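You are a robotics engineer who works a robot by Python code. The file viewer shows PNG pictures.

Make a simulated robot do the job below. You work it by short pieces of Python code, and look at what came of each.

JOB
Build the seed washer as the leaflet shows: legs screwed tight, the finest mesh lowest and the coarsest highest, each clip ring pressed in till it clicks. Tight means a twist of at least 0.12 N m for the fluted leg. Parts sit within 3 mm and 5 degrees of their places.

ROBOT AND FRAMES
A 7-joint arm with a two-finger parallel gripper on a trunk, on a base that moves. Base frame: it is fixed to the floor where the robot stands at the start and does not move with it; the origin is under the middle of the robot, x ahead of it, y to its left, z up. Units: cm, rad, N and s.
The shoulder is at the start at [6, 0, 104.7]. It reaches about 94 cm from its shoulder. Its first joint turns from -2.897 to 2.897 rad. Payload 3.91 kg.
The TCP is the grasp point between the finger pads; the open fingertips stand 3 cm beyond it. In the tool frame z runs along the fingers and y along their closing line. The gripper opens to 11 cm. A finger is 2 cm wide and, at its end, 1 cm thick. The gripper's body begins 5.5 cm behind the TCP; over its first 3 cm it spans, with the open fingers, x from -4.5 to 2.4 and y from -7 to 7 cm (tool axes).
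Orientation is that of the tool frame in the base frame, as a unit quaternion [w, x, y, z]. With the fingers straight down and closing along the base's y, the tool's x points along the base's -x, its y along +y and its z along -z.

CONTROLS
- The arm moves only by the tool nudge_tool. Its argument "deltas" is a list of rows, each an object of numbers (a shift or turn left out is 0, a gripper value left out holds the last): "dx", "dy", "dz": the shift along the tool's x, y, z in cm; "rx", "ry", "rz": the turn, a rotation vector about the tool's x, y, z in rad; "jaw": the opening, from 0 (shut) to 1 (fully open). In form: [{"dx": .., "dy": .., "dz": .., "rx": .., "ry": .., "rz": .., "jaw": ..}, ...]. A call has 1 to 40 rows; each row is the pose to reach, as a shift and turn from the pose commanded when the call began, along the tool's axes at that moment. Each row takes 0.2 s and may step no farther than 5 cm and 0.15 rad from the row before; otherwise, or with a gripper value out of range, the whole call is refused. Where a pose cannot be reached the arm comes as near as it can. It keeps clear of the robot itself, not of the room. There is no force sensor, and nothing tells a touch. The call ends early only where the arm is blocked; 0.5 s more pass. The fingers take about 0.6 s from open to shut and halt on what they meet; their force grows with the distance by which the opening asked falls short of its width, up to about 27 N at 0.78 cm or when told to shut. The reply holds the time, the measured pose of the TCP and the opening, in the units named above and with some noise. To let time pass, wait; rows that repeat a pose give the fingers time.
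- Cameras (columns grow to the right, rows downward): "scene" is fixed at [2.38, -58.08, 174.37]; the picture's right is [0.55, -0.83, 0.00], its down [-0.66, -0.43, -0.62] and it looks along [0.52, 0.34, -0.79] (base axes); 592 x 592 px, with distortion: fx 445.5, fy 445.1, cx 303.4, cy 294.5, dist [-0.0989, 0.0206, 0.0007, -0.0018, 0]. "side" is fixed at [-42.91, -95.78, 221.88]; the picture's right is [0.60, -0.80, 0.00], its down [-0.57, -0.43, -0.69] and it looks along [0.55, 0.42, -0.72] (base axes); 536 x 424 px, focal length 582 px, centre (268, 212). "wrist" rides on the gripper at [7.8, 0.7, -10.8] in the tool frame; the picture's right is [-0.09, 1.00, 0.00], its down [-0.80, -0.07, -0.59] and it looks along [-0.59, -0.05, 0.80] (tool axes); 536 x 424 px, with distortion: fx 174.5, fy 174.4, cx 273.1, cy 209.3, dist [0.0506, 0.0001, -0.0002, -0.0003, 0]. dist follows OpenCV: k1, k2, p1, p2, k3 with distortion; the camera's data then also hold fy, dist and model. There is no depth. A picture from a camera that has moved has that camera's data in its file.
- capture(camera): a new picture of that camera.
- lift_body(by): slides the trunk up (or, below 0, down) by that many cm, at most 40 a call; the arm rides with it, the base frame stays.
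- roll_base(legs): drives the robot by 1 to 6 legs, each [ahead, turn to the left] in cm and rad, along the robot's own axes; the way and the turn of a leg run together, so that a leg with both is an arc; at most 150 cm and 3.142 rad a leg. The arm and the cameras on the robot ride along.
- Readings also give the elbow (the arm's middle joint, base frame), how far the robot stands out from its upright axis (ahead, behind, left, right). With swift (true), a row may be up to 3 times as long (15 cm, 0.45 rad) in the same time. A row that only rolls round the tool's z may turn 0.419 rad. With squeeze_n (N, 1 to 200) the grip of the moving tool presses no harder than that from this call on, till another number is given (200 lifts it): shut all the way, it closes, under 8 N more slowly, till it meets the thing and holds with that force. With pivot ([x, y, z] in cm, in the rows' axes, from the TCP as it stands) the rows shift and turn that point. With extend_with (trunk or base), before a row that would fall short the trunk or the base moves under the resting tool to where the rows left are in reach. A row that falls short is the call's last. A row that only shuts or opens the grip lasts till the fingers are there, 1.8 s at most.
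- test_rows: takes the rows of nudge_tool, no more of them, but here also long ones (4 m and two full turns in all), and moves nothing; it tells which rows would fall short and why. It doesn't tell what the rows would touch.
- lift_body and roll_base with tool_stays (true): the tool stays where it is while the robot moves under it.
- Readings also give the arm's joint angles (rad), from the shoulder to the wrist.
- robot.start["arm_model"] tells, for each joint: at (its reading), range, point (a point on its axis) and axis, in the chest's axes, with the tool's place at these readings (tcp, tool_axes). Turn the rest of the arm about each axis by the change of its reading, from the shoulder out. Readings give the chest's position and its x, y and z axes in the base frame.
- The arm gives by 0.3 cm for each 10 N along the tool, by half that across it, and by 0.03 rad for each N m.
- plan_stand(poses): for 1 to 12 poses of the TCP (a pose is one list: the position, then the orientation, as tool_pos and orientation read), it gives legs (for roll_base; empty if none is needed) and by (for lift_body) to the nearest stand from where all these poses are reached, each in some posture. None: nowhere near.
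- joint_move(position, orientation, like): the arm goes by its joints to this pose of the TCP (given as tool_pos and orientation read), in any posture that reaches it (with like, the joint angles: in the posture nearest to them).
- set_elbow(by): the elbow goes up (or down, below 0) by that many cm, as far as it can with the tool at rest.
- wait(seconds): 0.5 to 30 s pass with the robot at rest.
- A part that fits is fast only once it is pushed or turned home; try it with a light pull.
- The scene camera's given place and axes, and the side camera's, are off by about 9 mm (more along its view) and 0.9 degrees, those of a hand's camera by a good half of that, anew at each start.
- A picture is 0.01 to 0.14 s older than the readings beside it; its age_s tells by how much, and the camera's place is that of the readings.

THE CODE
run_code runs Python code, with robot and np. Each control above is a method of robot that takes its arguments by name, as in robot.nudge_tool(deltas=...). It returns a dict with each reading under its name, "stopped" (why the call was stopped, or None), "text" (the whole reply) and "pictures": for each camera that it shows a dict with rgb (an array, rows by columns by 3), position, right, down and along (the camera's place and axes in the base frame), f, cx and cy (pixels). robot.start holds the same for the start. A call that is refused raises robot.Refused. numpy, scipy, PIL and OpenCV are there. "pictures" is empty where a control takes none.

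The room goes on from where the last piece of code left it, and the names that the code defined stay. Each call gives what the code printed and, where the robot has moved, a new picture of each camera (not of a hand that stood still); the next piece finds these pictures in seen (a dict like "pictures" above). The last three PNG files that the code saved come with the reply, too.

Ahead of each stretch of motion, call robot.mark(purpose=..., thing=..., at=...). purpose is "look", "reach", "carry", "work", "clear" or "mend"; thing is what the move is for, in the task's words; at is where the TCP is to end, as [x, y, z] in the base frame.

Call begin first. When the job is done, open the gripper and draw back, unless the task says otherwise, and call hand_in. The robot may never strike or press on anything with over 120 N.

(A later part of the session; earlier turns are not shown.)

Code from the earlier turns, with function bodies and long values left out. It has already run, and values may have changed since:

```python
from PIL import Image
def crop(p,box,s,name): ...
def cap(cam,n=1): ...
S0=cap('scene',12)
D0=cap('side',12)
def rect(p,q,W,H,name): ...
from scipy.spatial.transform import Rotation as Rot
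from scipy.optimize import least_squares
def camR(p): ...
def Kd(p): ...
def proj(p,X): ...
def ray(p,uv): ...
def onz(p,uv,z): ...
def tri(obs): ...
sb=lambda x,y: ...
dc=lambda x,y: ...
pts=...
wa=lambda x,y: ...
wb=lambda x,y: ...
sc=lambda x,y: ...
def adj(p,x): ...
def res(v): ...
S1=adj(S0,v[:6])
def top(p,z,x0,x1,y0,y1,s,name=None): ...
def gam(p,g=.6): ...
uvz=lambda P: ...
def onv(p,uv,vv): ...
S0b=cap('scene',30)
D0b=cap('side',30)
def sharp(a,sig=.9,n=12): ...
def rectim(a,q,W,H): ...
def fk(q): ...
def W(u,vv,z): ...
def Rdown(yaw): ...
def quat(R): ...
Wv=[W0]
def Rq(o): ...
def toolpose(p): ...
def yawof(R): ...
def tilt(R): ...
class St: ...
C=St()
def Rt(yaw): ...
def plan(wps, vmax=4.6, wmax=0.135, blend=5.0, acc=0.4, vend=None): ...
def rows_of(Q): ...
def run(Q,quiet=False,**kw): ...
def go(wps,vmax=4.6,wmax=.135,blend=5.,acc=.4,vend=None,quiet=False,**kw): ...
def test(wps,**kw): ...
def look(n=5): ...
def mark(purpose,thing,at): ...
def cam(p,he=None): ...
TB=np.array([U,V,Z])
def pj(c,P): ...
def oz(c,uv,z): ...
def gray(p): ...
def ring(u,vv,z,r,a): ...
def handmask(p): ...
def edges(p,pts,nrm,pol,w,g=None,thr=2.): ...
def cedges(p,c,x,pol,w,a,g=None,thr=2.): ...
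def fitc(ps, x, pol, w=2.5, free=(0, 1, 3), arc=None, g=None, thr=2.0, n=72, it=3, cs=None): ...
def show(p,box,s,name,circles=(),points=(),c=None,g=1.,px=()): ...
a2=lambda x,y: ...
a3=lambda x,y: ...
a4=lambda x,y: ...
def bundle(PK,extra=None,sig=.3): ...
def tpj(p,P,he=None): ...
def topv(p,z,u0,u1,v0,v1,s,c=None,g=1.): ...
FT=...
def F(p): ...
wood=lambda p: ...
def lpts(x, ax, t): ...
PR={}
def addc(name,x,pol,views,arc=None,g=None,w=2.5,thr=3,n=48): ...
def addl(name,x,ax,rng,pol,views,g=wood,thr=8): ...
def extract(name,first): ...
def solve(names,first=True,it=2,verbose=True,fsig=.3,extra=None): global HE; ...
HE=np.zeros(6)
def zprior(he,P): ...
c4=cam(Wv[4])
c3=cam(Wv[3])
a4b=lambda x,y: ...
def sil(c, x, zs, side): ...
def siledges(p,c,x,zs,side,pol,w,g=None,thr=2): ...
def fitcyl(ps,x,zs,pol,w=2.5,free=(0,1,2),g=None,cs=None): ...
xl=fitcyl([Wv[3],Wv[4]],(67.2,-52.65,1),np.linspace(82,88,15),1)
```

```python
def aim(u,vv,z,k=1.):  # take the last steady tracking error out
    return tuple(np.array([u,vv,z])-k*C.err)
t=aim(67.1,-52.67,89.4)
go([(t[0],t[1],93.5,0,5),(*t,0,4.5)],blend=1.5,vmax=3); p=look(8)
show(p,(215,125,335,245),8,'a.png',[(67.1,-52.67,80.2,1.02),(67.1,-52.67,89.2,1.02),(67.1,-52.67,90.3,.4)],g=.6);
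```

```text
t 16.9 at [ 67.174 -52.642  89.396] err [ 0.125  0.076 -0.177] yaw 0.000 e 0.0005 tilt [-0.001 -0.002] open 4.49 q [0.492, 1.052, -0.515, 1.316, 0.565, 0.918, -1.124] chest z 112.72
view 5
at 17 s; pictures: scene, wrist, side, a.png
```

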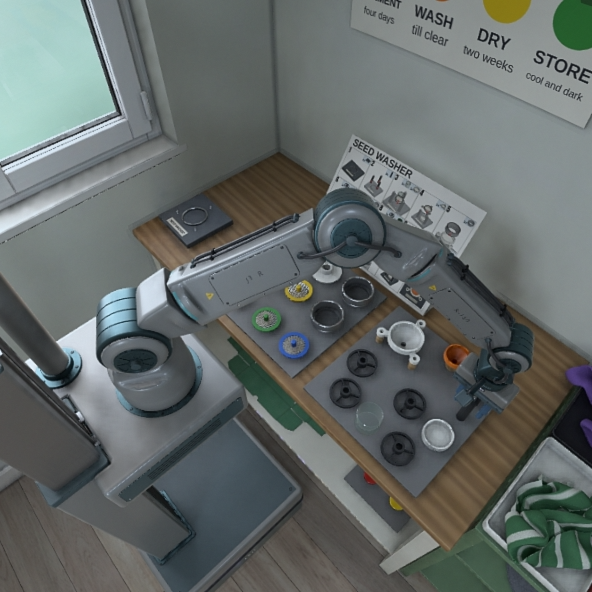

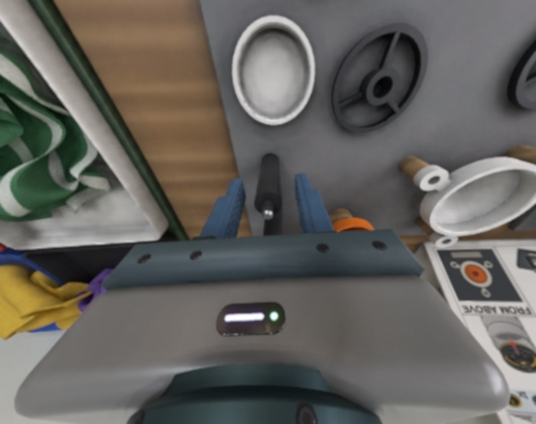

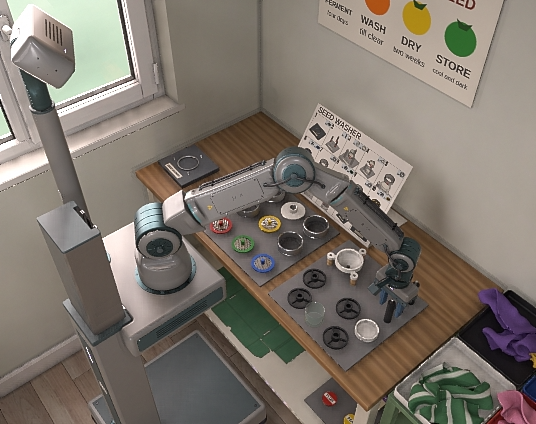

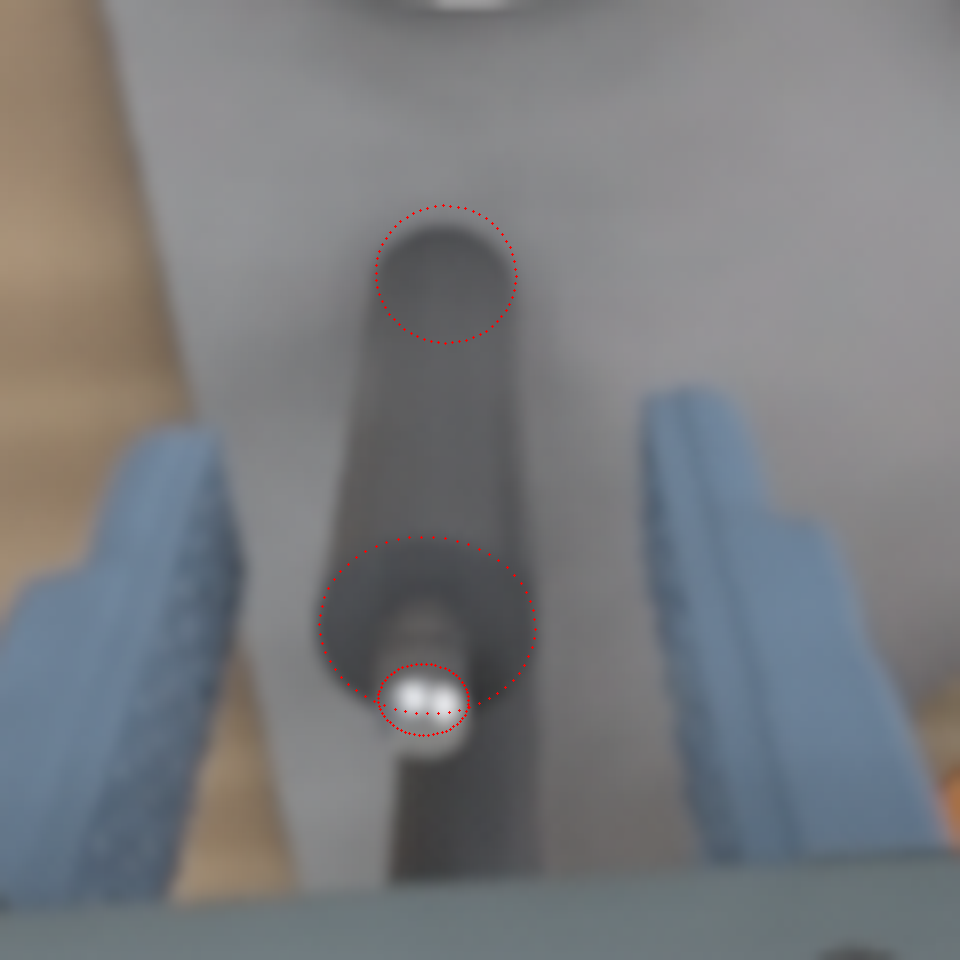

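```python
for k in('dish','clip3','ear3','m2r'): PR[k]['views'].append(5)
addc('ear2',(77.4,-32.3,84.9,.41),1,(4,5),n=20,w=2)
addc('leg1top',(67.2,-52.67,89.1,1.02),1,(4,5),arc=(30,110),w=1.5,thr=2)
addc('leg1foot',(67.3,-52.67,80.2,1.02),1,(3,4,5),arc=(90,180),w=2,thr=2)
def zprior(he,P): return np.array([(P[k][2]-P['m2f'][2])/.3 for k in('m2r','m2l','m2b','m1r','m1f')]+[(P['ear1'][2]-P[k][2])/.03 for k in('ear2','ear3')]+[(P['clip1'][2]-P[k][2])/.03 for k in('clip2','clip3','clip4')])
solve(list(PR),it=2,extra=zprior)
print(fitcyl([Wv[3],Wv[4],Wv[5]],(67.2,-52.65,1),np.linspace(82,88,15),1))
print([ (uvz(x[0]),x[1]) for x in [tri([(cam(Wv[5]),np.array((215+425/8-.5,125+719/8-.5))),(cam(Wv[4]),a4b(631,538))])]])
```

```text
HE [-0.14   0.36   0.143] [ 0.007 -0.012  0.   ] [0.97 3.  ] sd [0.0267, 0.0164, 0.0493, 0.001, 0.001, 0.001]
tips [-0.7 -0.3  0.   0.4  0.1  0.1 -0.3 -0.3  0.1 -0.2  0.5  0.1 -0.1  0.3  0.2 -0.1]
m2f [46.909  0.004 79.84 ] [(2, 40, 0.02, 0.08), (3, 40, 0.0, 0.06)]
m2r [-56.506  -0.007  81.266] [(2, 18, 0.01, 0.06), (3, 40, 0.28, 0.28), (4, 31, 0.09, 0.1), (5, 21, -0.47, 0.47)]
m2l [-23.706   0.002  80.409] [(2, 31, 0.0, 0.08), (3, 33, 0.05, 0.11), (4, 10, 0.0, 0.1)]
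m2b [79.78   0.002 81.757] [(3, 20, -0.48, 0.52), (4, 22, 0.12, 0.13)]
m1r [-20.178   0.014  79.832] [(2, 20, 0.13, 0.14), (3, 39, -0.08, 0.09), (4, 15, 0.11, 0.14)]
m1f [46.998 -0.01  79.775] [(2, 40, 0.01, 0.07), (3, 7, 0.08, 0.12)]
dish [ 59.793 -51.67   82.347   3.162] [(2, 48, 0.19, 0.22), (3, 48, 0.34, 0.34), (4, 48, 0.12, 0.32), (5, 48, -0.06, 0.22)]
clip1 [ 61.051 -28.874  82.491   0.66 ] [(2, 20, 0.07, 0.4), (3, 20, 0.33, 0.33), (4, 20, -0.13, 0.26)]
clip2 [ 52.849 -31.463  82.48    0.635] [(2, 20, 0.38, 0.38), (3, 20, -0.13, 0.13)]
clip3 [ 61.245 -43.013  82.493   0.665] [(2, 20, 0.31, 0.31), (3, 20, 0.16, 0.16), (4, 20, 0.09, 0.5), (5, 20, -0.04, 0.12)]
clip4 [ 51.703 -47.701  82.49    0.619] [(2, 20, 0.2, 0.22), (3, 20, -0.06, 0.14)]
ear3 [ 68.874 -37.346  84.734   0.417] [(3, 20, 0.32, 0.32), (4, 20, 0.04, 0.38), (5, 20, -0.02, 0.11)]
ear1 [ 68.866 -27.326  84.741   0.411] [(3, 20, 0.25, 0.39), (4, 20, -0.16, 0.18)]
ear2 [ 77.535 -32.347  84.742   0.396] [(4, 20, 0.01, 0.24), (5, 20, 0.03, 0.15)]
leg1top [ 67.076 -52.651  89.309   1.059] [(4, 19, 0.03, 0.25), (5, 21, 0.02, 0.22)]
leg1foot [ 66.946 -52.655  81.488   1.022] [(3, 24, 0.06, 0.11), (4, 24, -0.03, 0.05), (5, 24, -0.0, 0.05)]
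[ 67.07  -52.682   1.018]
[(array([ 67.129, -52.648,  90.5  ]), [array([0.2, 0. ]), array([-0.1, -0. ])])]
at 17 s; pictures: none, as the robot has not moved
```

```python
def cur(): return np.r_[uvz(C.p),C.yaw,C.jaw]
def grip(jaw=0,n=1,d=(0,0,0),**kw):
    q=cur(); q[:3]+=d; q[4]=jaw; return run([q]*n,**kw)
grip(0,1,d=(-.08,0,0),squeeze_n=200); pg=look(4)
mark('carry','first leg',(57,33.3,90.8))
q=cur()
go([(q[0],q[1],98.5,0),(58,-30,100,.6),(56,23,99,2.6)],blend=[5,12]); p=look(8)
crop(gam(p,.7),(100,40,500,260),3,'a.png')
```

```text
t 17.6 at [ 66.928 -52.559  89.352] err [-0.041  0.159 -0.221] yaw 0.000 e 0.0027 tilt [ 0.003 -0.001] open 2.09 q [0.482, 1.056, -0.534, 1.321, 0.593, 0.922, -1.143] chest z 112.75
view 6
t 22.9 at [56.282 23.125 99.073] err [0.282 0.125 0.073] yaw 2.600 e -0.0017 tilt [-0.001 -0.001] open 2.09 q [-0.684, 0.499, 0.084, 1.963, -0.065, 0.681, -1.78] chest z 112.67
view 7
at 23 s; pictures: scene, wrist, side, a.png
```

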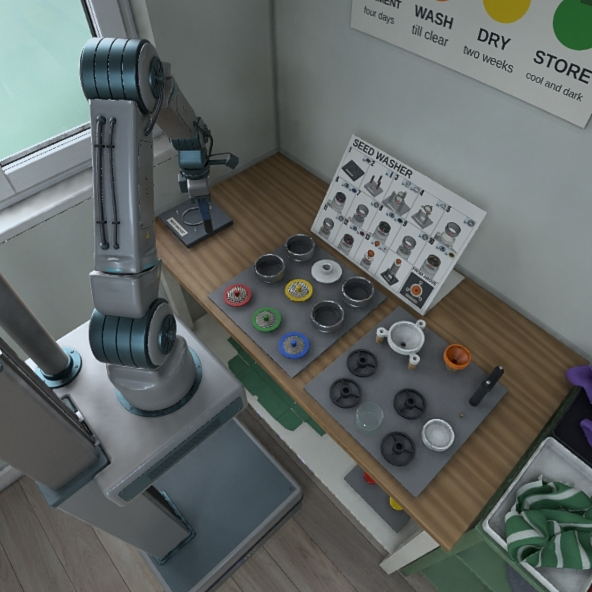

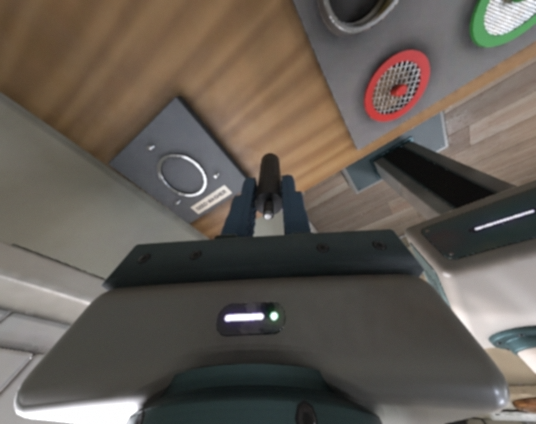

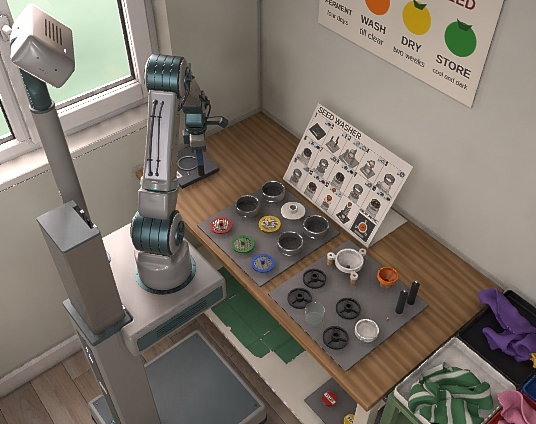

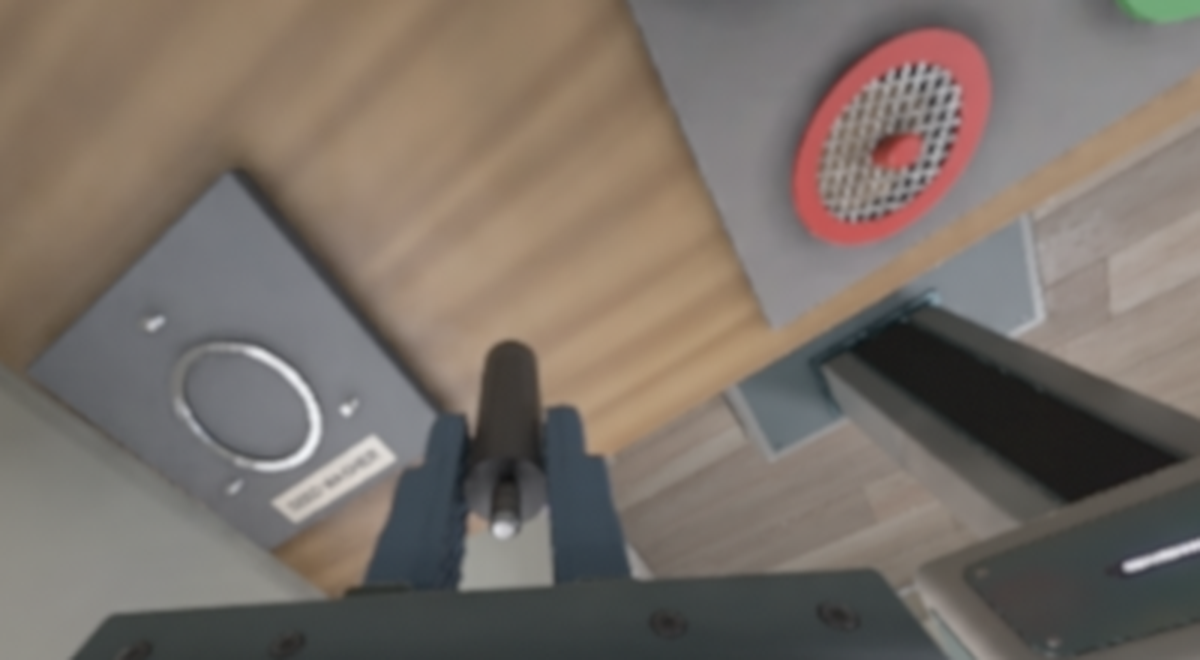

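```python
p=Wv[7]; c=cam(p)
a7=lambda x,y:np.array((100+x/3-.5,40+y/3-.5))
for nme,uv,k in(('stud1',a7(348,408),'stud1'),('stud2',a7(153,323),'stud2'),('stud3',a7(235,488),'stud3'),('BR',a7(232,171),'plateBR'),('FL',a7(272,550),'plateFL')):
    x,rr=tri([(c,uv),(S1,np.array(pts[k][0]))]); print(nme,uvz(x),rr,oz(c,uv,81.5))
print('BL',oz(c,a7(28,372),81.5),'mat corner',oz(c,a7(777,328),80.2),oz(c,a7(777,328),81.2))
# leg in hand
tp=uvz(p['tp']); print(tp)
for z in(7.5,8,8.5,9,9.3): print(z,fitc(p,(tp[0],tp[1],tp[2]-z,1.02),1,free=(0,1),arc=(100,180),w=3)-np.r_[tp,0],fitc.q)
print('top',fitc(p,(tp[0],tp[1],tp[2]-.05,1.02),0,free=(0,1),arc=(20,60),w=2)-np.r_[tp,0],fitc.q)
crop(gam(p,.7),(100,85,290,240),6,'a.png')
s=cap('side',6); crop(gam(s,.7),(365,270,435,335),12,'b.png')
s=cap('scene',6); crop(gam(s,.7),(150,150,260,260),9,'c.png')
```

```text
stud1 [57.231 34.472 81.352] [array([ 0.6, -1.9]), array([-1. , -0.6])] [[57.066 34.744 81.5  ]]
stud2 [66.349 39.243 81.186] [array([ 0.2, -1.4]), array([-0.7, -0.3])] [[66.206 39.245 81.5  ]]
stud3 [57.53  44.186 81.793] [array([ 1. , -1.4]), array([-0.7, -0.8])] [[57.385 44.907 81.5  ]]
BR [68.102 30.384 80.782] [array([-0.4, -1.3]), array([-0.5,  0. ])] [[67.845 30.172 81.5  ]]
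FL [52.648 47.074 81.48 ] [array([ 0.8, -1. ]), array([-0.5, -0.7])] [[52.57 47.42 81.5 ]]
BL [[68.49 47.12 81.5 ]] mat corner [[46.081 12.704 80.2  ]] [[46.631 12.891 81.2  ]]
[56.282 23.125 99.073]
7.5 [ 0.267 -0.178 -7.5    1.02 ] (32, 0.13)
8 [ 0.137 -0.067 -8.     1.02 ] (32, 0.08)
8.5 [ 0.007  0.043 -8.5    1.02 ] (32, 0.04)
9 [-0.123  0.151 -9.     1.02 ] (32, 0.04)
9.3 [-0.202  0.216 -9.3    1.02 ] (32, 0.07)
top [ 0.072 -0.056 -0.05   1.02 ] (15, 0.07)
at 23 s; pictures: a.png, b.png, c.png
```

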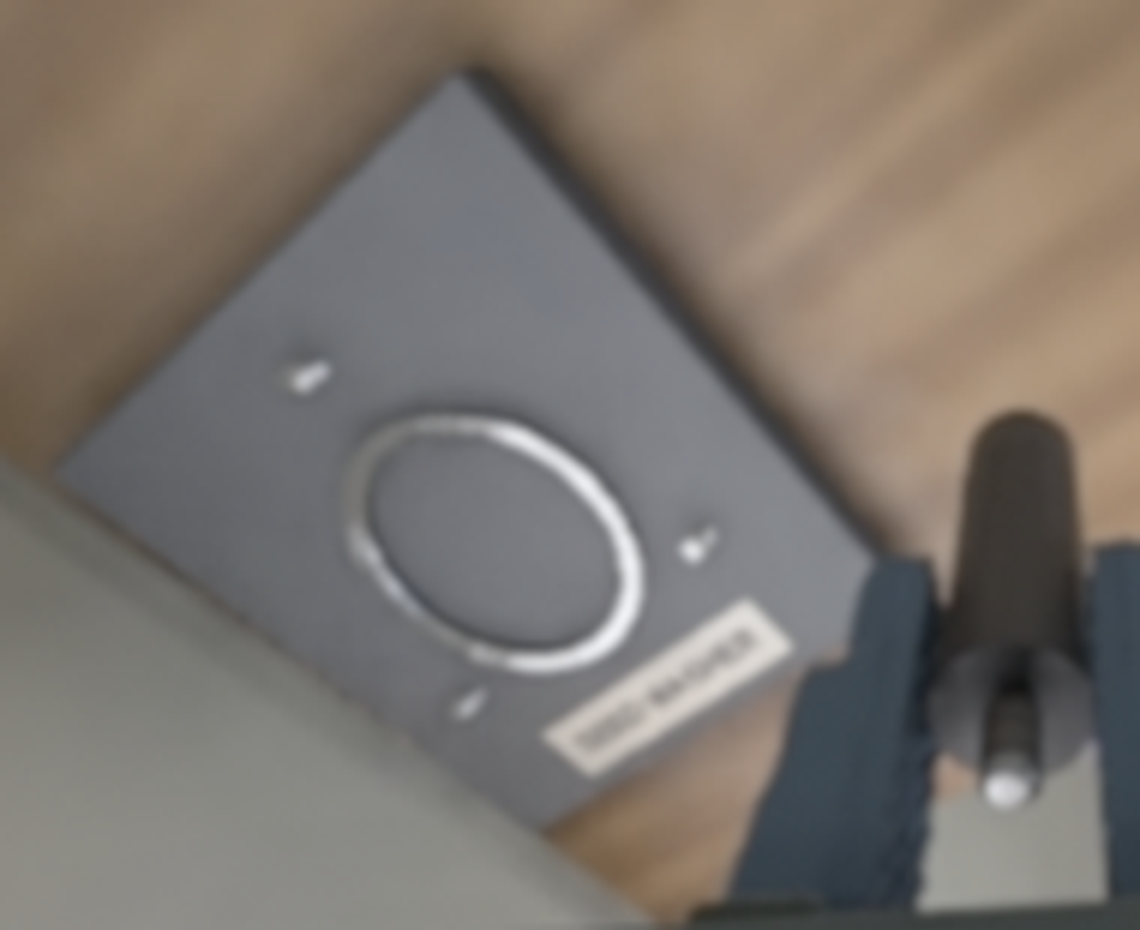

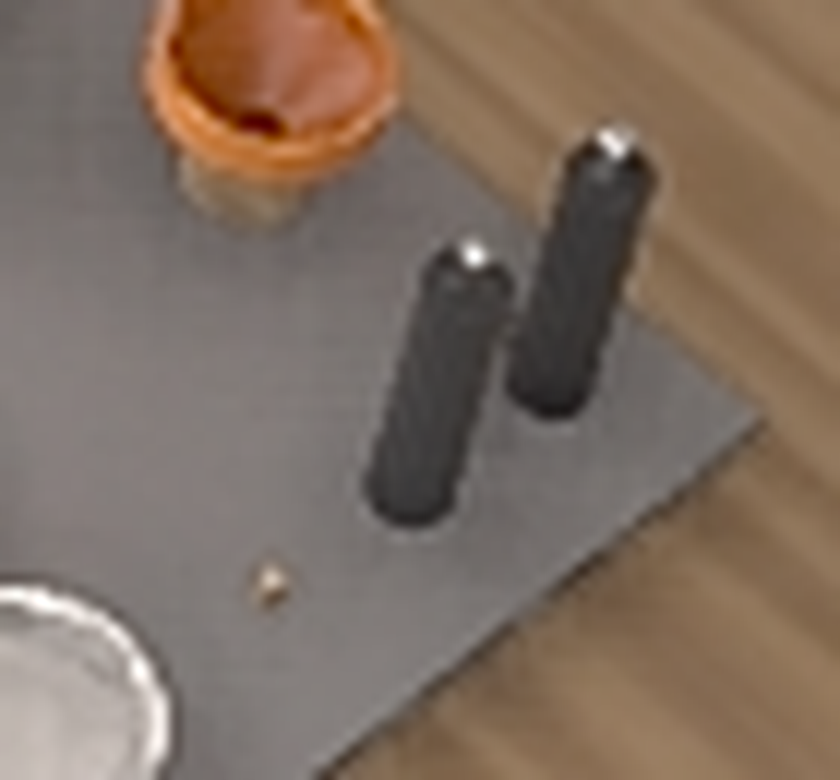

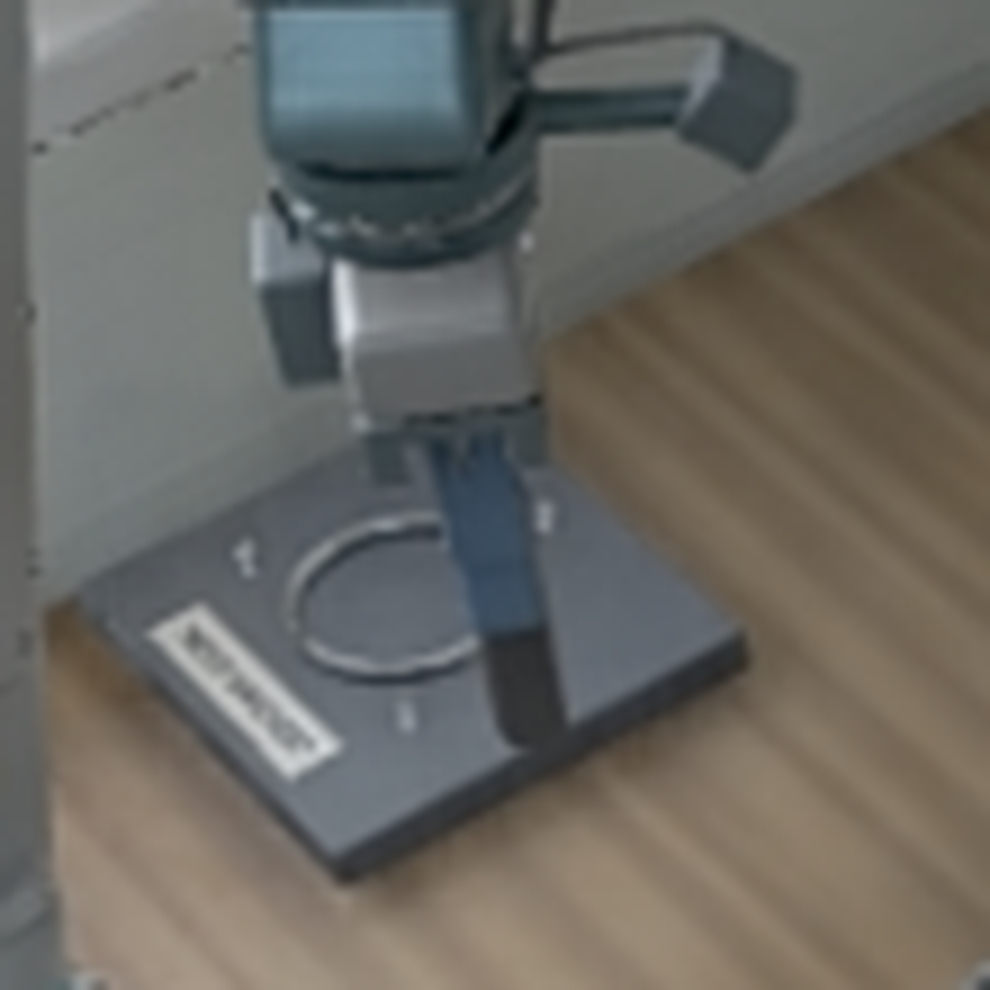

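```python
go([(55.7,32.9,93.6,3.8)],vmax=3.5); p=look(8)
crop(gam(p,.7),(150,60,400,245),5,'a.png')
crop(gam(p,.7),(0,0,536,424),2,'b.png')
```

```text
t 25.5 at [55.761 33.027 93.69 ] err [0.061 0.127 0.09 ] yaw 3.800 e -0.0011 tilt [-0.001  0.001] open 2.09 q [-0.634, 0.759, 0.358, 1.717, -0.368, 0.73, -2.611] chest z 112.69
view 8
at 25 s; pictures: scene, wrist, side, a.png, b.png
```

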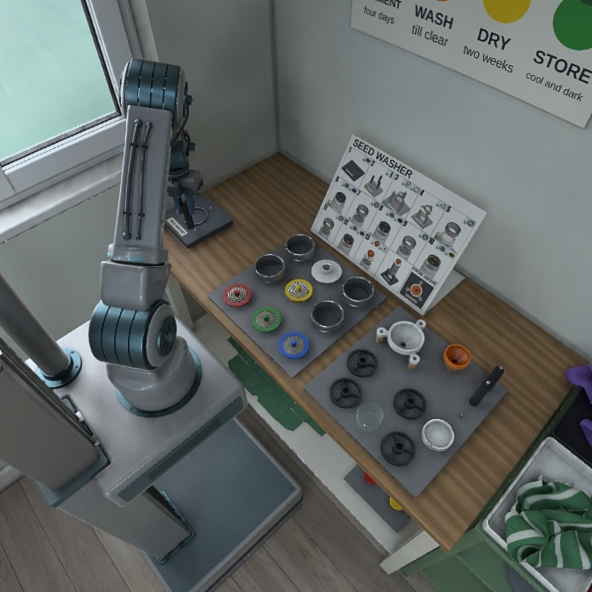

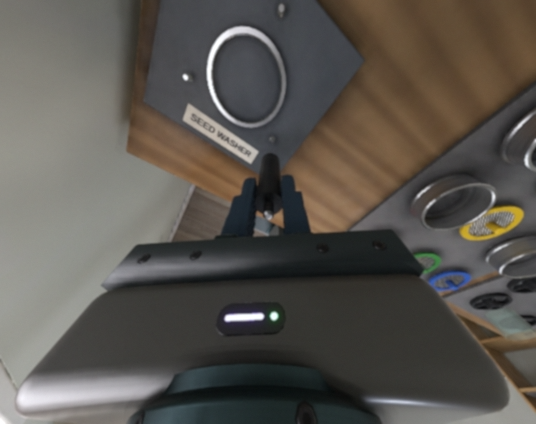

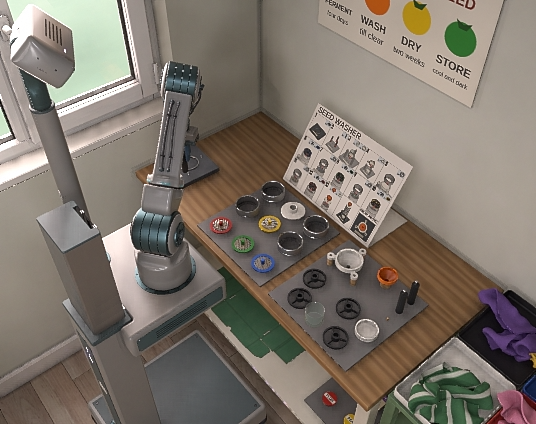

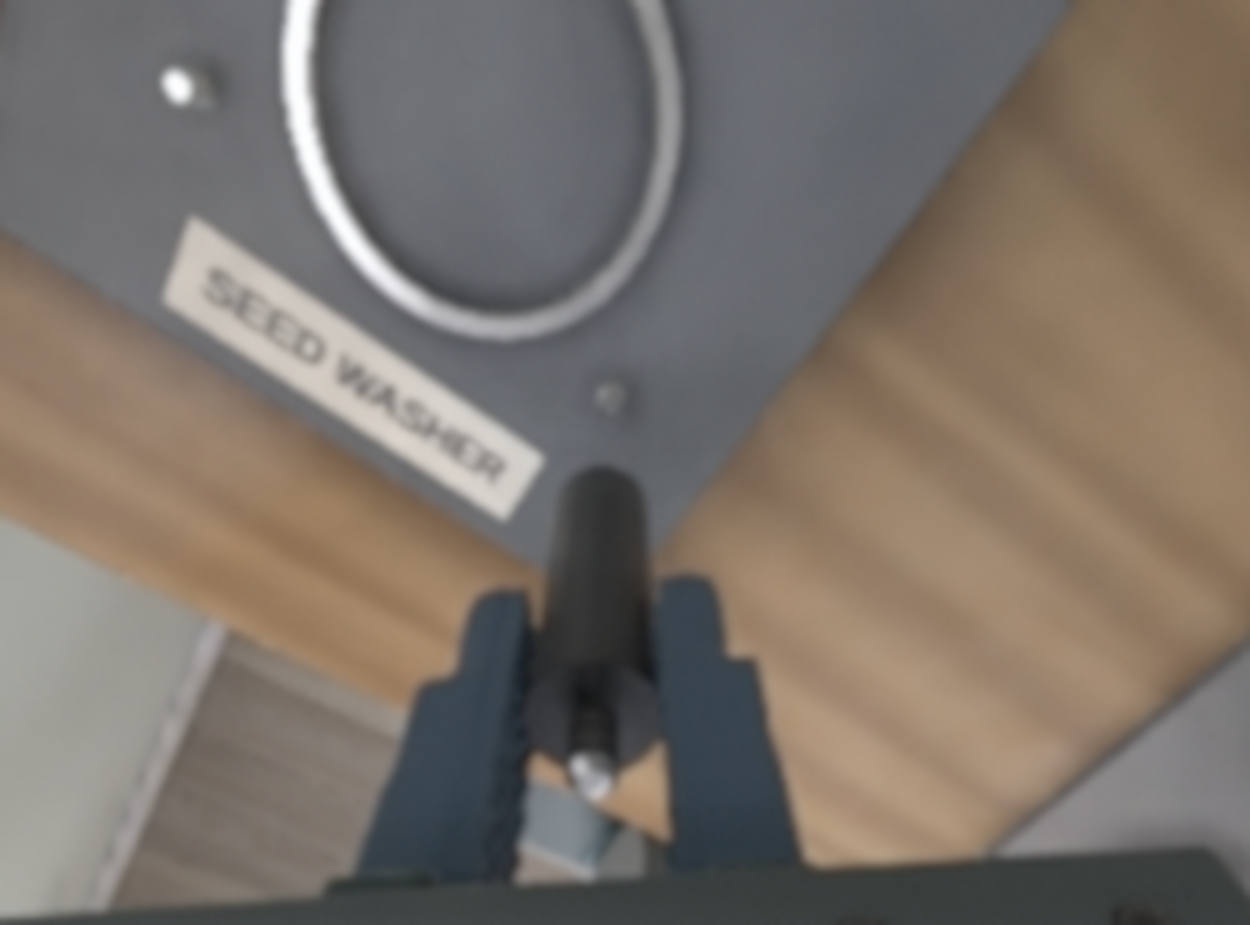

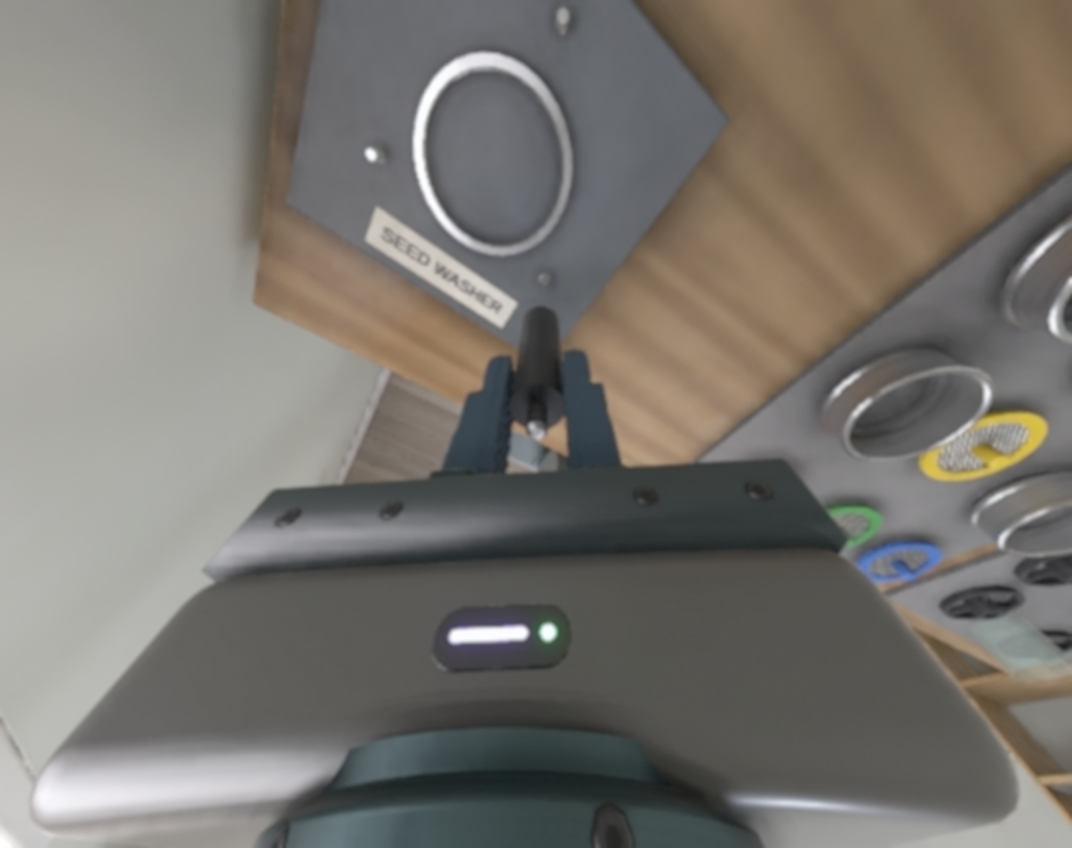

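```python
a8=lambda x,y:np.array((150+x/5-.5,60+y/5-.5)); a7b=lambda x,y:np.array((100+x/6-.5,85+y/6-.5)); h2=lambda x,y:np.array((x/2-.5,y/2-.5))
def T2(*o):
    x,rr=tri([(cam(Wv[i]),np.array(uv)) for i,uv in o]); return uvz(x),np.array(rr).ravel()
for nme,q7,q8 in(('lab1',a7b(539,736),a8(191,214)),('lab2',a7b(590,779),a8(160,301)),('lab3',a7b(794,646),a8(507,524)),('lab4',a7b(749,597),a8(547,458)),('s1top',a7b(690,550),a8(610,397)),('s3top',a7b(462,710),a8(178,86)),('s2top',a7b(300,380),h2(563,17)),('BR',a7b(460,73),h2(729,121))):
    print(nme,*T2((7,q7),(8,q8)))
addc('pring',(60.3,38.9,82,3.7),2,(7,8),w=4)
addl('labf',(53,0,81.5),1,(35,43),1,(7,8),g=gray,thr=4); addl('labb',(55,0,81.5),1,(35,43),-1,(7,8),g=gray,thr=4)
x=fitc([Wv[7],Wv[8]],(60.3,38.9,82,3.7),2,w=5,free=(0,1,2,3)); print('ring',x,fitc.q)
for i in(7,8): print(i,fitc(Wv[i],x,2,free=(0,1,3)))
c=cam(Wv[8])
print('table left edge',oz(c,[h2(254,302),h2(283,5)],80),'floor/wall',oz(c,[a8(232,628),a8(108,905)],0))
print('plate FL',oz(c,h2(286,205),81.5))
crop(gam(Wv[8],.6),(140,160,230,250),10,'a.png')
```

```text
lab1 [55.568 43.17  82.562] [ 0.1  0.1  0.1 -0.2]
lab2 [53.491 43.318 82.515] [-0.  -0.1 -0.1  0.1]
lab3 [53.109 34.425 82.274] [ 0.2  0.3  0.3 -0.4]
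lab4 [55.099 34.38  82.109] [ 0.1  0.1  0.1 -0.2]
s1top [57.416 33.968 83.202] [-0.1 -0.1 -0.1  0.2]
s3top [57.667 43.76  83.066] [ 0.1  0.2  0.2 -0.4]
s2top [66.052 38.491 82.796] [ 0.   0.   0.  -0.1]
BR [67.788 30.098 81.873] [ 0.2  0.1  0.2 -0.3]
ring [60.345 38.699 82.763  3.71 ] (144, 0.23)
7 [60.354 38.542 82.763  3.569]
8 [60.336 38.698 82.763  3.719]
table left edge [[44.532 49.149 80.   ]
 [59.922 49.182 80.   ]] floor/wall [[-15.488  49.555   0.   ]
 [-80.004  50.005   0.   ]]
plate FL [[52.502 47.505 81.5  ]]
at 25 s; pictures: a.png
```

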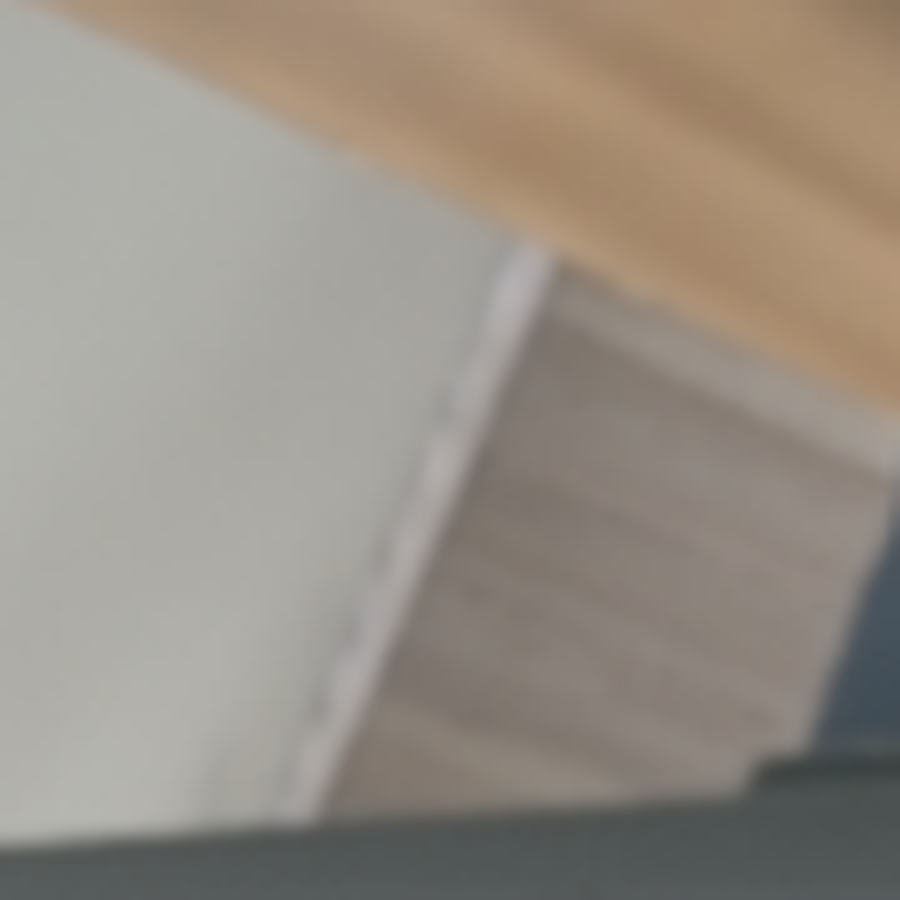

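```python
def cam(p,he=None,dv=None):
    he=HE if he is None else he
    if 'tp' not in p: p['tp'],p['tR']=toolpose(p)
    dv=p.get('dv',np.zeros(6)) if dv is None else dv
    R=p['tR']; Rd=Rot.from_rotvec(dv[3:]).as_matrix(); q=dict(p)
    q['position']=p['tp']+dv[:3]+Rd@(p['position']-p['tp']+R@he[:3])
    q['right'],q['down'],q['along']=camR(p)@R@Rot.from_rotvec(he[3:]).as_matrix().T@R.T@Rd.T
    return q
def fproj(c,P):  # fast projection of table-frame points
    if '_M' not in c: c['_M']=np.array([c['right'],c['down'],c['along']])
    q=(np.atleast_2d(P)@TB-c['position'])@c['_M'].T; d=c.get('dist',np.zeros(5)); x=q[:,0]/q[:,2]; y=q[:,1]/q[:,2]; r2=x*x+y*y; k=1+d[0]*r2+d[1]*r2*r2
    return np.stack([c['f']*(x*k+2*d[2]*x*y+d[3]*(r2+2*x*x))+c['cx'],c.get('fy',c['f'])*(y*k+d[2]*(r2+2*y*y)+2*d[3]*x*y)+c['cy']],1)
pj=fproj
def addp(name,obs,sig=.35): PR[name]=dict(k='p',x=T2(*obs)[0],E=[(i,[0],np.array(uv),None) for i,uv in obs],sig=sig)
def solve(names,first=True,it=2,verbose=True,fsig=.3,extra=None,sp=.04,sr=.0012):
    global HE
    for k in range(it):
        for nme in names:
            if PR[nme]['k']!='p': extract(nme,first and k==0)
        use=[n for n in names if PR[n]['E']]; vs=sorted({i for n in use for i,*_ in PR[n]['E']}|{2,4}); nv=8+6*len(vs)
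        ix=np.cumsum([nv]+[len(PR[n]['x']) for n in use]); x0=np.concatenate([PR[n]['x'] for n in use])
        cache={}
        def cc(i,he,dv):
            key=(i,he.tobytes(),dv.tobytes())
            if key not in cache: cache[key]=cam(Wv[i],he,dv)
            return cache[key]
        def f(y,det=False):
            he=y[:6]; dv=y[8:nv].reshape(-1,6); cs={i:cc(i,he,d) for i,d in zip(vs,dv)}
            r=[he[:3]/.35,he[3:]/.006,(y[6:8]-[1,3])/.03,(y[nv:]-x0)/3,(dv/([sp]*3+[sr]*3)).ravel()]; D={}
            c0=cc(2,he,np.zeros(6))
            D['tips']=(pj(c0,(Wv[2]['tp']+np.array([[sx*y[6],yy,y[7]] for i,uv,(sx,yy) in FT])@Wv[2]['tR'].T)@TB.T)-np.array([uv for i,uv,_ in FT])).ravel(); r.append(D['tips']/fsig)
            for n,j in zip(use,ix):
                d=PR[n]; x=y[j:j+len(d['x'])]
                for i,a,e,N in d['E']:
                    if d['k']=='p': q=pj(cs[i],x)[0]-e; r.append(q/d['sig'])
                    else:
                        q=np.sum((pj(cs[i],ring(*x,a) if d['k']=='c' else lpts(x,d['ax'],a))-e)*N,1)
                        r.append((q-(.8*np.median(q) if d['k']=='c' and not d['arc'] else 0))/(.2*np.sqrt(len(q)/(4 if d['k']=='c' else 2)))*d.get('wt',1))
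                    D[n,i]=q
            if extra: r.append(extra(he,{n:y[j:j+len(PR[n]['x'])] for n,j in zip(use,ix)}))
            return D if det else np.concatenate(r)
        s=least_squares(f,np.r_[HE,1,3,np.concatenate([Wv[i].get('dv',np.zeros(6)) for i in vs]),x0],loss='soft_l1',x_scale='jac',max_nfev=12); HE=s.x[:6]
        for n,j in zip(use,ix): PR[n]['x']=s.x[j:j+len(PR[n]['x'])]
        for i,d in zip(vs,s.x[8:nv].reshape(-1,6)): Wv[i]['dv']=d
    cov=np.linalg.inv(s.jac.T@s.jac); print('HE',HE[:3],HE[3:].round(4).tolist(),s.x[6:8],'sd',np.sqrt(np.diag(cov))[:6].round(4).tolist())
    D=f(s.x,True); print('tips',D['tips'].round(1))
    for i in vs: print(i,Wv[i]['dv'][:3].round(3),(Wv[i]['dv'][3:]*1000).round(1))
    if verbose:
        for n in use: print(n,PR[n]['x'],[(i,len(a),round(float(np.median(D[n,i])),2),round(float(np.median(abs(D[n,i]))),2)) for i,a,*_ in PR[n]['E']])
for nme,q7,q8 in(('s1top',a7b(690,550),a8(610,397)),('s3top',a7b(462,710),a8(178,86)),('s2top',a7b(300,380),h2(563,17)),('BR',a7b(460,73),h2(729,121))): addp(nme,[(7,q7),(8,q8)],.6)
PR['pring']['x']=np.array([60.34,38.7,82.76,3.7])
addl('labf',(53.3,.04,82.3),1,(35,42.7),1,(7,8),g=gray,thr=4); addl('labb',(55.3,.04,82.3),1,(35,42.7),-1,(7,8),g=gray,thr=4)
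addl('labr',(34.3,-.02,82.3),0,(53.5,54.8),1,(7,8),g=gray,thr=4); addl('labl',(43.2,-.04,82.3),0,(53.8,55.2),-1,(7,8),g=gray,thr=4)
def lpts(x,ax,t):
    o=x[0]+x[1]*(t-(t.min()*0+(60 if ax==0 else (-40 if t.mean()<-22 else (0 if t.mean()<25 else 39)))))
    return np.c_[t,o,np.full(len(t),x[2])] if ax==0 else np.c_[o,t,np.full(len(t),x[2])]
PR['m1f']['x']=np.array([46.8,0,80.3]); PR['m1f']['views']=[2,3,7]; PR['m1f']['rng']=(-20,11.5)
addl('m1l',(12.9,0,80.8),0,(47.5,79),1,(2,7,8))
for k in('m2r','m2l','m2b','m1r','m1f','m2f','m1l'): PR[k]['wt']=.4
def zprior(he,P): return np.array([(P[k][2]-P['m2f'][2])/.1 for k in('m2r','m2l','m2b','m1r','m1f','m1l')]+[(P['leg1foot'][2]-P['m2f'][2])/.1]+[(P['ear1'][2]-P[k][2])/.03 for k in('ear2','ear3')]+[(P['clip1'][2]-P[k][2])/.03 for k in('clip2','clip3','clip4')]+[(P['labf'][2]-P[k][2])/.02 for k in('labb','labr','labl','BR')]+[(P['s1top'][2]-P[k][2])/.02 for k in('s2top','s3top')])
import time; t0=time.time(); solve(list(PR),it=3,extra=zprior); print(time.time()-t0)
```

```text
HE [-0.236  0.3    0.082] [0.0043, -0.0053, -0.0029] [0.968 2.999] sd [0.0367, 0.0307, 0.0494, 0.0018, 0.0019, 0.0015]
tips [-0.6 -0.5 -0.1  0.3  0.1  0.2 -0.3 -0.2  0.2 -0.3  0.4  0.1 -0.   0.3  0.2 -0.1]
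2 [ 0.014 -0.006 -0.006] [-0.8 -0.1 -0.3]
3 [-0.026  0.017 -0.006] [ 0.8  0.7 -0.4]
4 [ 0.038 -0.075  0.01 ] [ 0.2 -1.   0. ]
5 [-0.031  0.023  0.001] [-0.5  0.3  1.4]
7 [0.001 0.025 0.005] [ 0.3 -0.2  0.7]
8 [ 0.004 -0.015  0.   ] [-0.5 -0.1 -0.4]
m2f [46.699  0.001 80.193] [(2, 40, 0.51, 0.51), (3, 40, -0.17, 0.17)]
m2r [-56.772  -0.002  80.209] [(2, 19, 0.21, 0.21), (3, 40, 0.16, 0.16), (4, 32, 0.02, 0.06), (5, 21, -0.18, 0.18)]
m2l [-23.506   0.005  80.265] [(2, 31, 0.33, 0.33), (3, 34, 0.03, 0.21), (4, 10, -0.03, 0.2)]
m2b [80.967  0.004 80.192] [(3, 21, -0.11, 0.22), (4, 21, -0.1, 0.12)]
m1r [-20.273   0.006  80.075] [(2, 20, -0.27, 0.27), (3, 39, -0.31, 0.35), (4, 15, 0.21, 0.28)]
m1f [46.182 -0.019 80.166] [(2, 40, 0.27, 0.27), (3, 7, -0.06, 0.07), (7, 23, -0.07, 0.17)]
dish [ 59.755 -51.697  81.932   3.26 ] [(2, 48, 0.4, 0.42), (3, 48, 0.67, 0.67), (4, 48, 0.34, 0.34), (5, 48, -0.07, 0.11)]
clip1 [ 60.975 -28.661  82.309   0.708] [(2, 20, 0.55, 0.55), (3, 20, 0.56, 0.56), (4, 20, 0.35, 0.35)]
clip2 [ 52.658 -31.316  82.311   0.649] [(2, 20, 0.41, 0.41), (3, 20, -0.08, 0.08)]
clip3 [ 61.18  -42.919  82.292   0.696] [(2, 20, 0.44, 0.44), (3, 20, 0.33, 0.33), (4, 20, 0.17, 0.17), (5, 20, 0.03, 0.07)]
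clip4 [ 51.555 -47.662  82.314   0.67 ] [(2, 20, 0.34, 0.34), (3, 20, 0.29, 0.29)]
ear3 [ 68.846 -37.233  84.618   0.439] [(3, 20, 0.36, 0.36), (4, 20, 0.11, 0.11), (5, 20, 0.07, 0.1)]
ear1 [ 68.848 -27.158  84.613   0.413] [(3, 20, 0.17, 0.17), (4, 20, -0.09, 0.09)]
ear2 [ 77.547 -32.213  84.614   0.437] [(4, 20, 0.28, 0.28), (5, 20, 0.17, 0.17)]
leg1top [ 67.292 -52.694  88.982   1.086] [(4, 20, 0.09, 0.14), (5, 21, -0.03, 0.15)]
leg1foot [ 67.278 -52.713  80.448   1.069] [(3, 24, 0.15, 0.15), (4, 24, -0.02, 0.04), (5, 24, -0.06, 0.06)]
pring [60.367 38.783 82.357  3.727] [(7, 48, 0.68, 0.68), (8, 48, -0.64, 0.67)]
labf [53.222  0.036 82.087] [(7, 40, -0.06, 0.06), (8, 40, 0.03, 0.04)]
labb [55.283  0.031 82.088] [(7, 40, -0.2, 0.2), (8, 40, 0.12, 0.12)]
s1top [57.407 33.97  82.898] [(7, 1, -0.13, 0.46), (8, 1, -0.21, 0.21)]
s3top [57.623 43.837 82.898] [(7, 1, 0.2, 0.2), (8, 1, 0.01, 0.1)]
s2top [66.089 38.513 82.896] [(7, 1, -0.28, 0.46), (8, 1, 0.12, 0.12)]
BR [67.82  30.13  82.084] [(7, 1, -0.0, 0.52), (8, 1, 0.31, 0.31)]
labr [34.24  -0.034 82.079] [(7, 40, 0.11, 0.11), (8, 40, -0.06, 0.06)]
labl [43.137 -0.041 82.097] [(7, 40, -0.19, 0.19), (8, 40, 0.04, 0.04)]
m1l [13.16   0.016 80.197] [(2, 27, -0.12, 0.14), (7, 23, 0.1, 0.1), (8, 29, -0.15, 0.15)]
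16.459617376327515
at 25 s; pictures: none, as the robot has not moved
```

```python
known={k:PR[k]['x'][:3] for k in('clip1','clip2','clip3','clip4','ear1','ear2','ear3','dish')}
known.update(m2b=np.array([46.7,-56.75,80.2]),m2a=np.array([46.7,-23.57,80.2]),m2c=np.array([80.9,-56.8,80.2]),m2d=np.array([81.0,-23.42,80.2]),m1a=np.array([46.55,-20.35,80.2]),plateBR=PR['BR']['x'])
def pnp(p,j):
    f=lambda x:np.r_[((proj(adj(p,x),np.array(list(known.values()))@TB)-np.array([pts[k][j] for k in known]))/.4).ravel(),x[:3]/.7,x[3:]/.012]
    s=least_squares(f,np.zeros(6),loss='soft_l1'); print(s.x,np.median(abs(s.fun))*.4); return s.x
dS=pnp(S0,0); dD=pnp(D0,1); S1=adj(S0,dS); D1=adj(D0,dD)
for z in(80.25,81): print(z,'side foot',fitc(D0b,(67.3,-52.7,z,1.05),1,free=(0,1),arc=(100,180),cs=[D1]),'scene',fitc(S0b,(67.3,-52.7,z,1.05),1,free=(0,1),arc=(100,180),cs=[S1]))
sd=cap('side',10)
cs=[(67.3,-52.7,80.25,1.05),(67.3,-52.7,89,1.05),(72.35,-52.7,80.25,1.05),(72.35,-52.7,89,1.05),(77.4,-52.7,80.25,1.05),(77.4,-52.7,89,1.05)]
Image.fromarray(np.hstack([show(q,(378,275,425,328),12,'a.png',cs,[(67.3,-52.7,80.25),(72.35,-52.7,90.25)],c=D1,g=.7) for q in(D0b,sd)])).save('a.png')
def inhand(p,x,pol,**kw):
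    # circle at tool-frame height x[2] below the TCP; gives its offset in table axes and tool axes
    c=cam(p); tp=uvz(p['tp']+p.get('dv',np.zeros(6))[:3]); y=fitc(p,(tp[0]+x[0],tp[1]+x[1],tp[2]-x[2],x[3]),pol,**kw)
    Rr=Rot.from_rotvec(p.get('dv',np.zeros(6))[3:]).as_matrix()@p['tR']
    return np.r_[Rr.T@((y[:3]-tp)@TB),y[3]],fitc.q
for i in(6,7,8):
    print(i,[inhand(Wv[i],(0,0,z,1.06),1,free=(0,1),arc=(100,180),w=3) for z in(8.6,9.05)],inhand(Wv[i],(0,0,.35,1.06),1,free=(0,1),arc=(25,60),w=3))
```

```text
[-0.432 -0.298 -1.062 -0.011  0.001  0.004] 0.2505026729965037
[-0.257 -0.998  0.337  0.    -0.005  0.005] 0.18418190616329339
Traceback (most recent call last):
  File "code29", line 7, in <module>
    for z in(80.25,81): print(z,'side foot',fitc(D0b,(67.3,-52.7,z,1.05),1,free=(0,1),arc=(100,180),cs=[D1]),'scene',fitc(S0b,(67.3,-52.7,z,1.05),1,free=(0,1),arc=(100,180),cs=[S1]))
                                            ~~~~^^^^^^^^^^^^^^^^^^^^^^^^^^^^^^^^^^^^^^^^^^^^^^^^^^^^^^^^^^^^
  File "code17", line 52, in fitc
    s=least_squares(f,x[free],loss='cauchy',f_scale=.3); x[free]=s.x
  File "code17", line 51, in f
    return np.concatenate([np.sum((pj(c,ring(*xx,a))-e)*N,1) for c,(a,e,N) in zip(cs,E) if len(a)])
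           ~~~~~~~~~~~~~~^^^^^^^^^^^^^^^^^^^^^^^^^^^^^^^^^^^^^^^^^^^^^^^^^^^^^^^^^^^^^^^^^^^^^^^^^^
ValueError: need at least one array to concatenate
at 25 s; pictures: none, as the robot has not moved
```

```python
_hm=handmask
def handmask(p): return _hm(p) if p['f']<200 else np.zeros(p['rgb'].shape[:2],bool)
D0b.pop('hm',None)
for z in(80.25,81): print(z,'side foot',fitc(D0b,(67.3,-52.7,z,1.05),1,free=(0,1),arc=(100,180),cs=[D1]),'scene',fitc(S0b,(67.3,-52.7,z,1.05),1,free=(0,1),arc=(100,180),cs=[S1]))
sd=cap('side',10)
cs=[(67.3,-52.7,80.25,1.05),(67.3,-52.7,89,1.05),(72.35,-52.7,80.25,1.05),(72.35,-52.7,89,1.05),(77.4,-52.7,80.25,1.05),(77.4,-52.7,89,1.05)]
Image.fromarray(np.hstack([show(q,(378,275,425,328),12,'a.png',cs,[(67.3,-52.7,80.25),(72.35,-52.7,90.25)],c=D1,g=.7) for q in(D0b,sd)])).save('a.png')
def inhand(p,x,pol,**kw):
    c=cam(p); tp=uvz(p['tp']+p.get('dv',np.zeros(6))[:3]); y=fitc(p,(tp[0]+x[0],tp[1]+x[1],tp[2]-x[2],x[3]),pol,**kw)
    Rr=Rot.from_rotvec(p.get('dv',np.zeros(6))[3:]).as_matrix()@p['tR']
    return np.r_[Rr.T@((y[:3]-tp)@TB),y[3]],fitc.q
for i in(6,7,8):
    print(i,[inhand(Wv[i],(0,0,z,1.06),1,free=(0,1),arc=(100,180),w=3) for z in(8.6,9.05)],inhand(Wv[i],(0,0,.35,1.06),1,free=(0,1),arc=(25,60),w=3))
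```

```text
80.25 side foot [ 67.426 -52.693  80.25    1.05 ] scene [ 67.429 -52.831  80.25    1.05 ]
81 side foot [ 66.973 -52.961  81.      1.05 ] scene [ 67.021 -52.86   81.      1.05 ]
6 [(array([-0.034, -0.063,  8.6  ,  1.06 ]), (32, 0.06)), (array([-0.182, -0.087,  9.051,  1.06 ]), (32, 0.06))] (array([-0.126, -0.019,  0.35 ,  1.06 ]), (11, 0.08))
7 [(array([-0.061, -0.051,  8.6  ,  1.06 ]), (32, 0.09)), (array([-0.208, -0.074,  9.05 ,  1.06 ]), (32, 0.05))] (array([-0.125, -0.027,  0.35 ,  1.06 ]), (14, 0.06))
8 [(array([-0.047, -0.048,  8.6  ,  1.06 ]), (32, 0.08)), (array([-0.195, -0.069,  9.05 ,  1.06 ]), (32, 0.06))] (array([-0.11, -0.03,  0.35,  1.06]), (13, 0.02))
at 25 s; pictures: a.png
```

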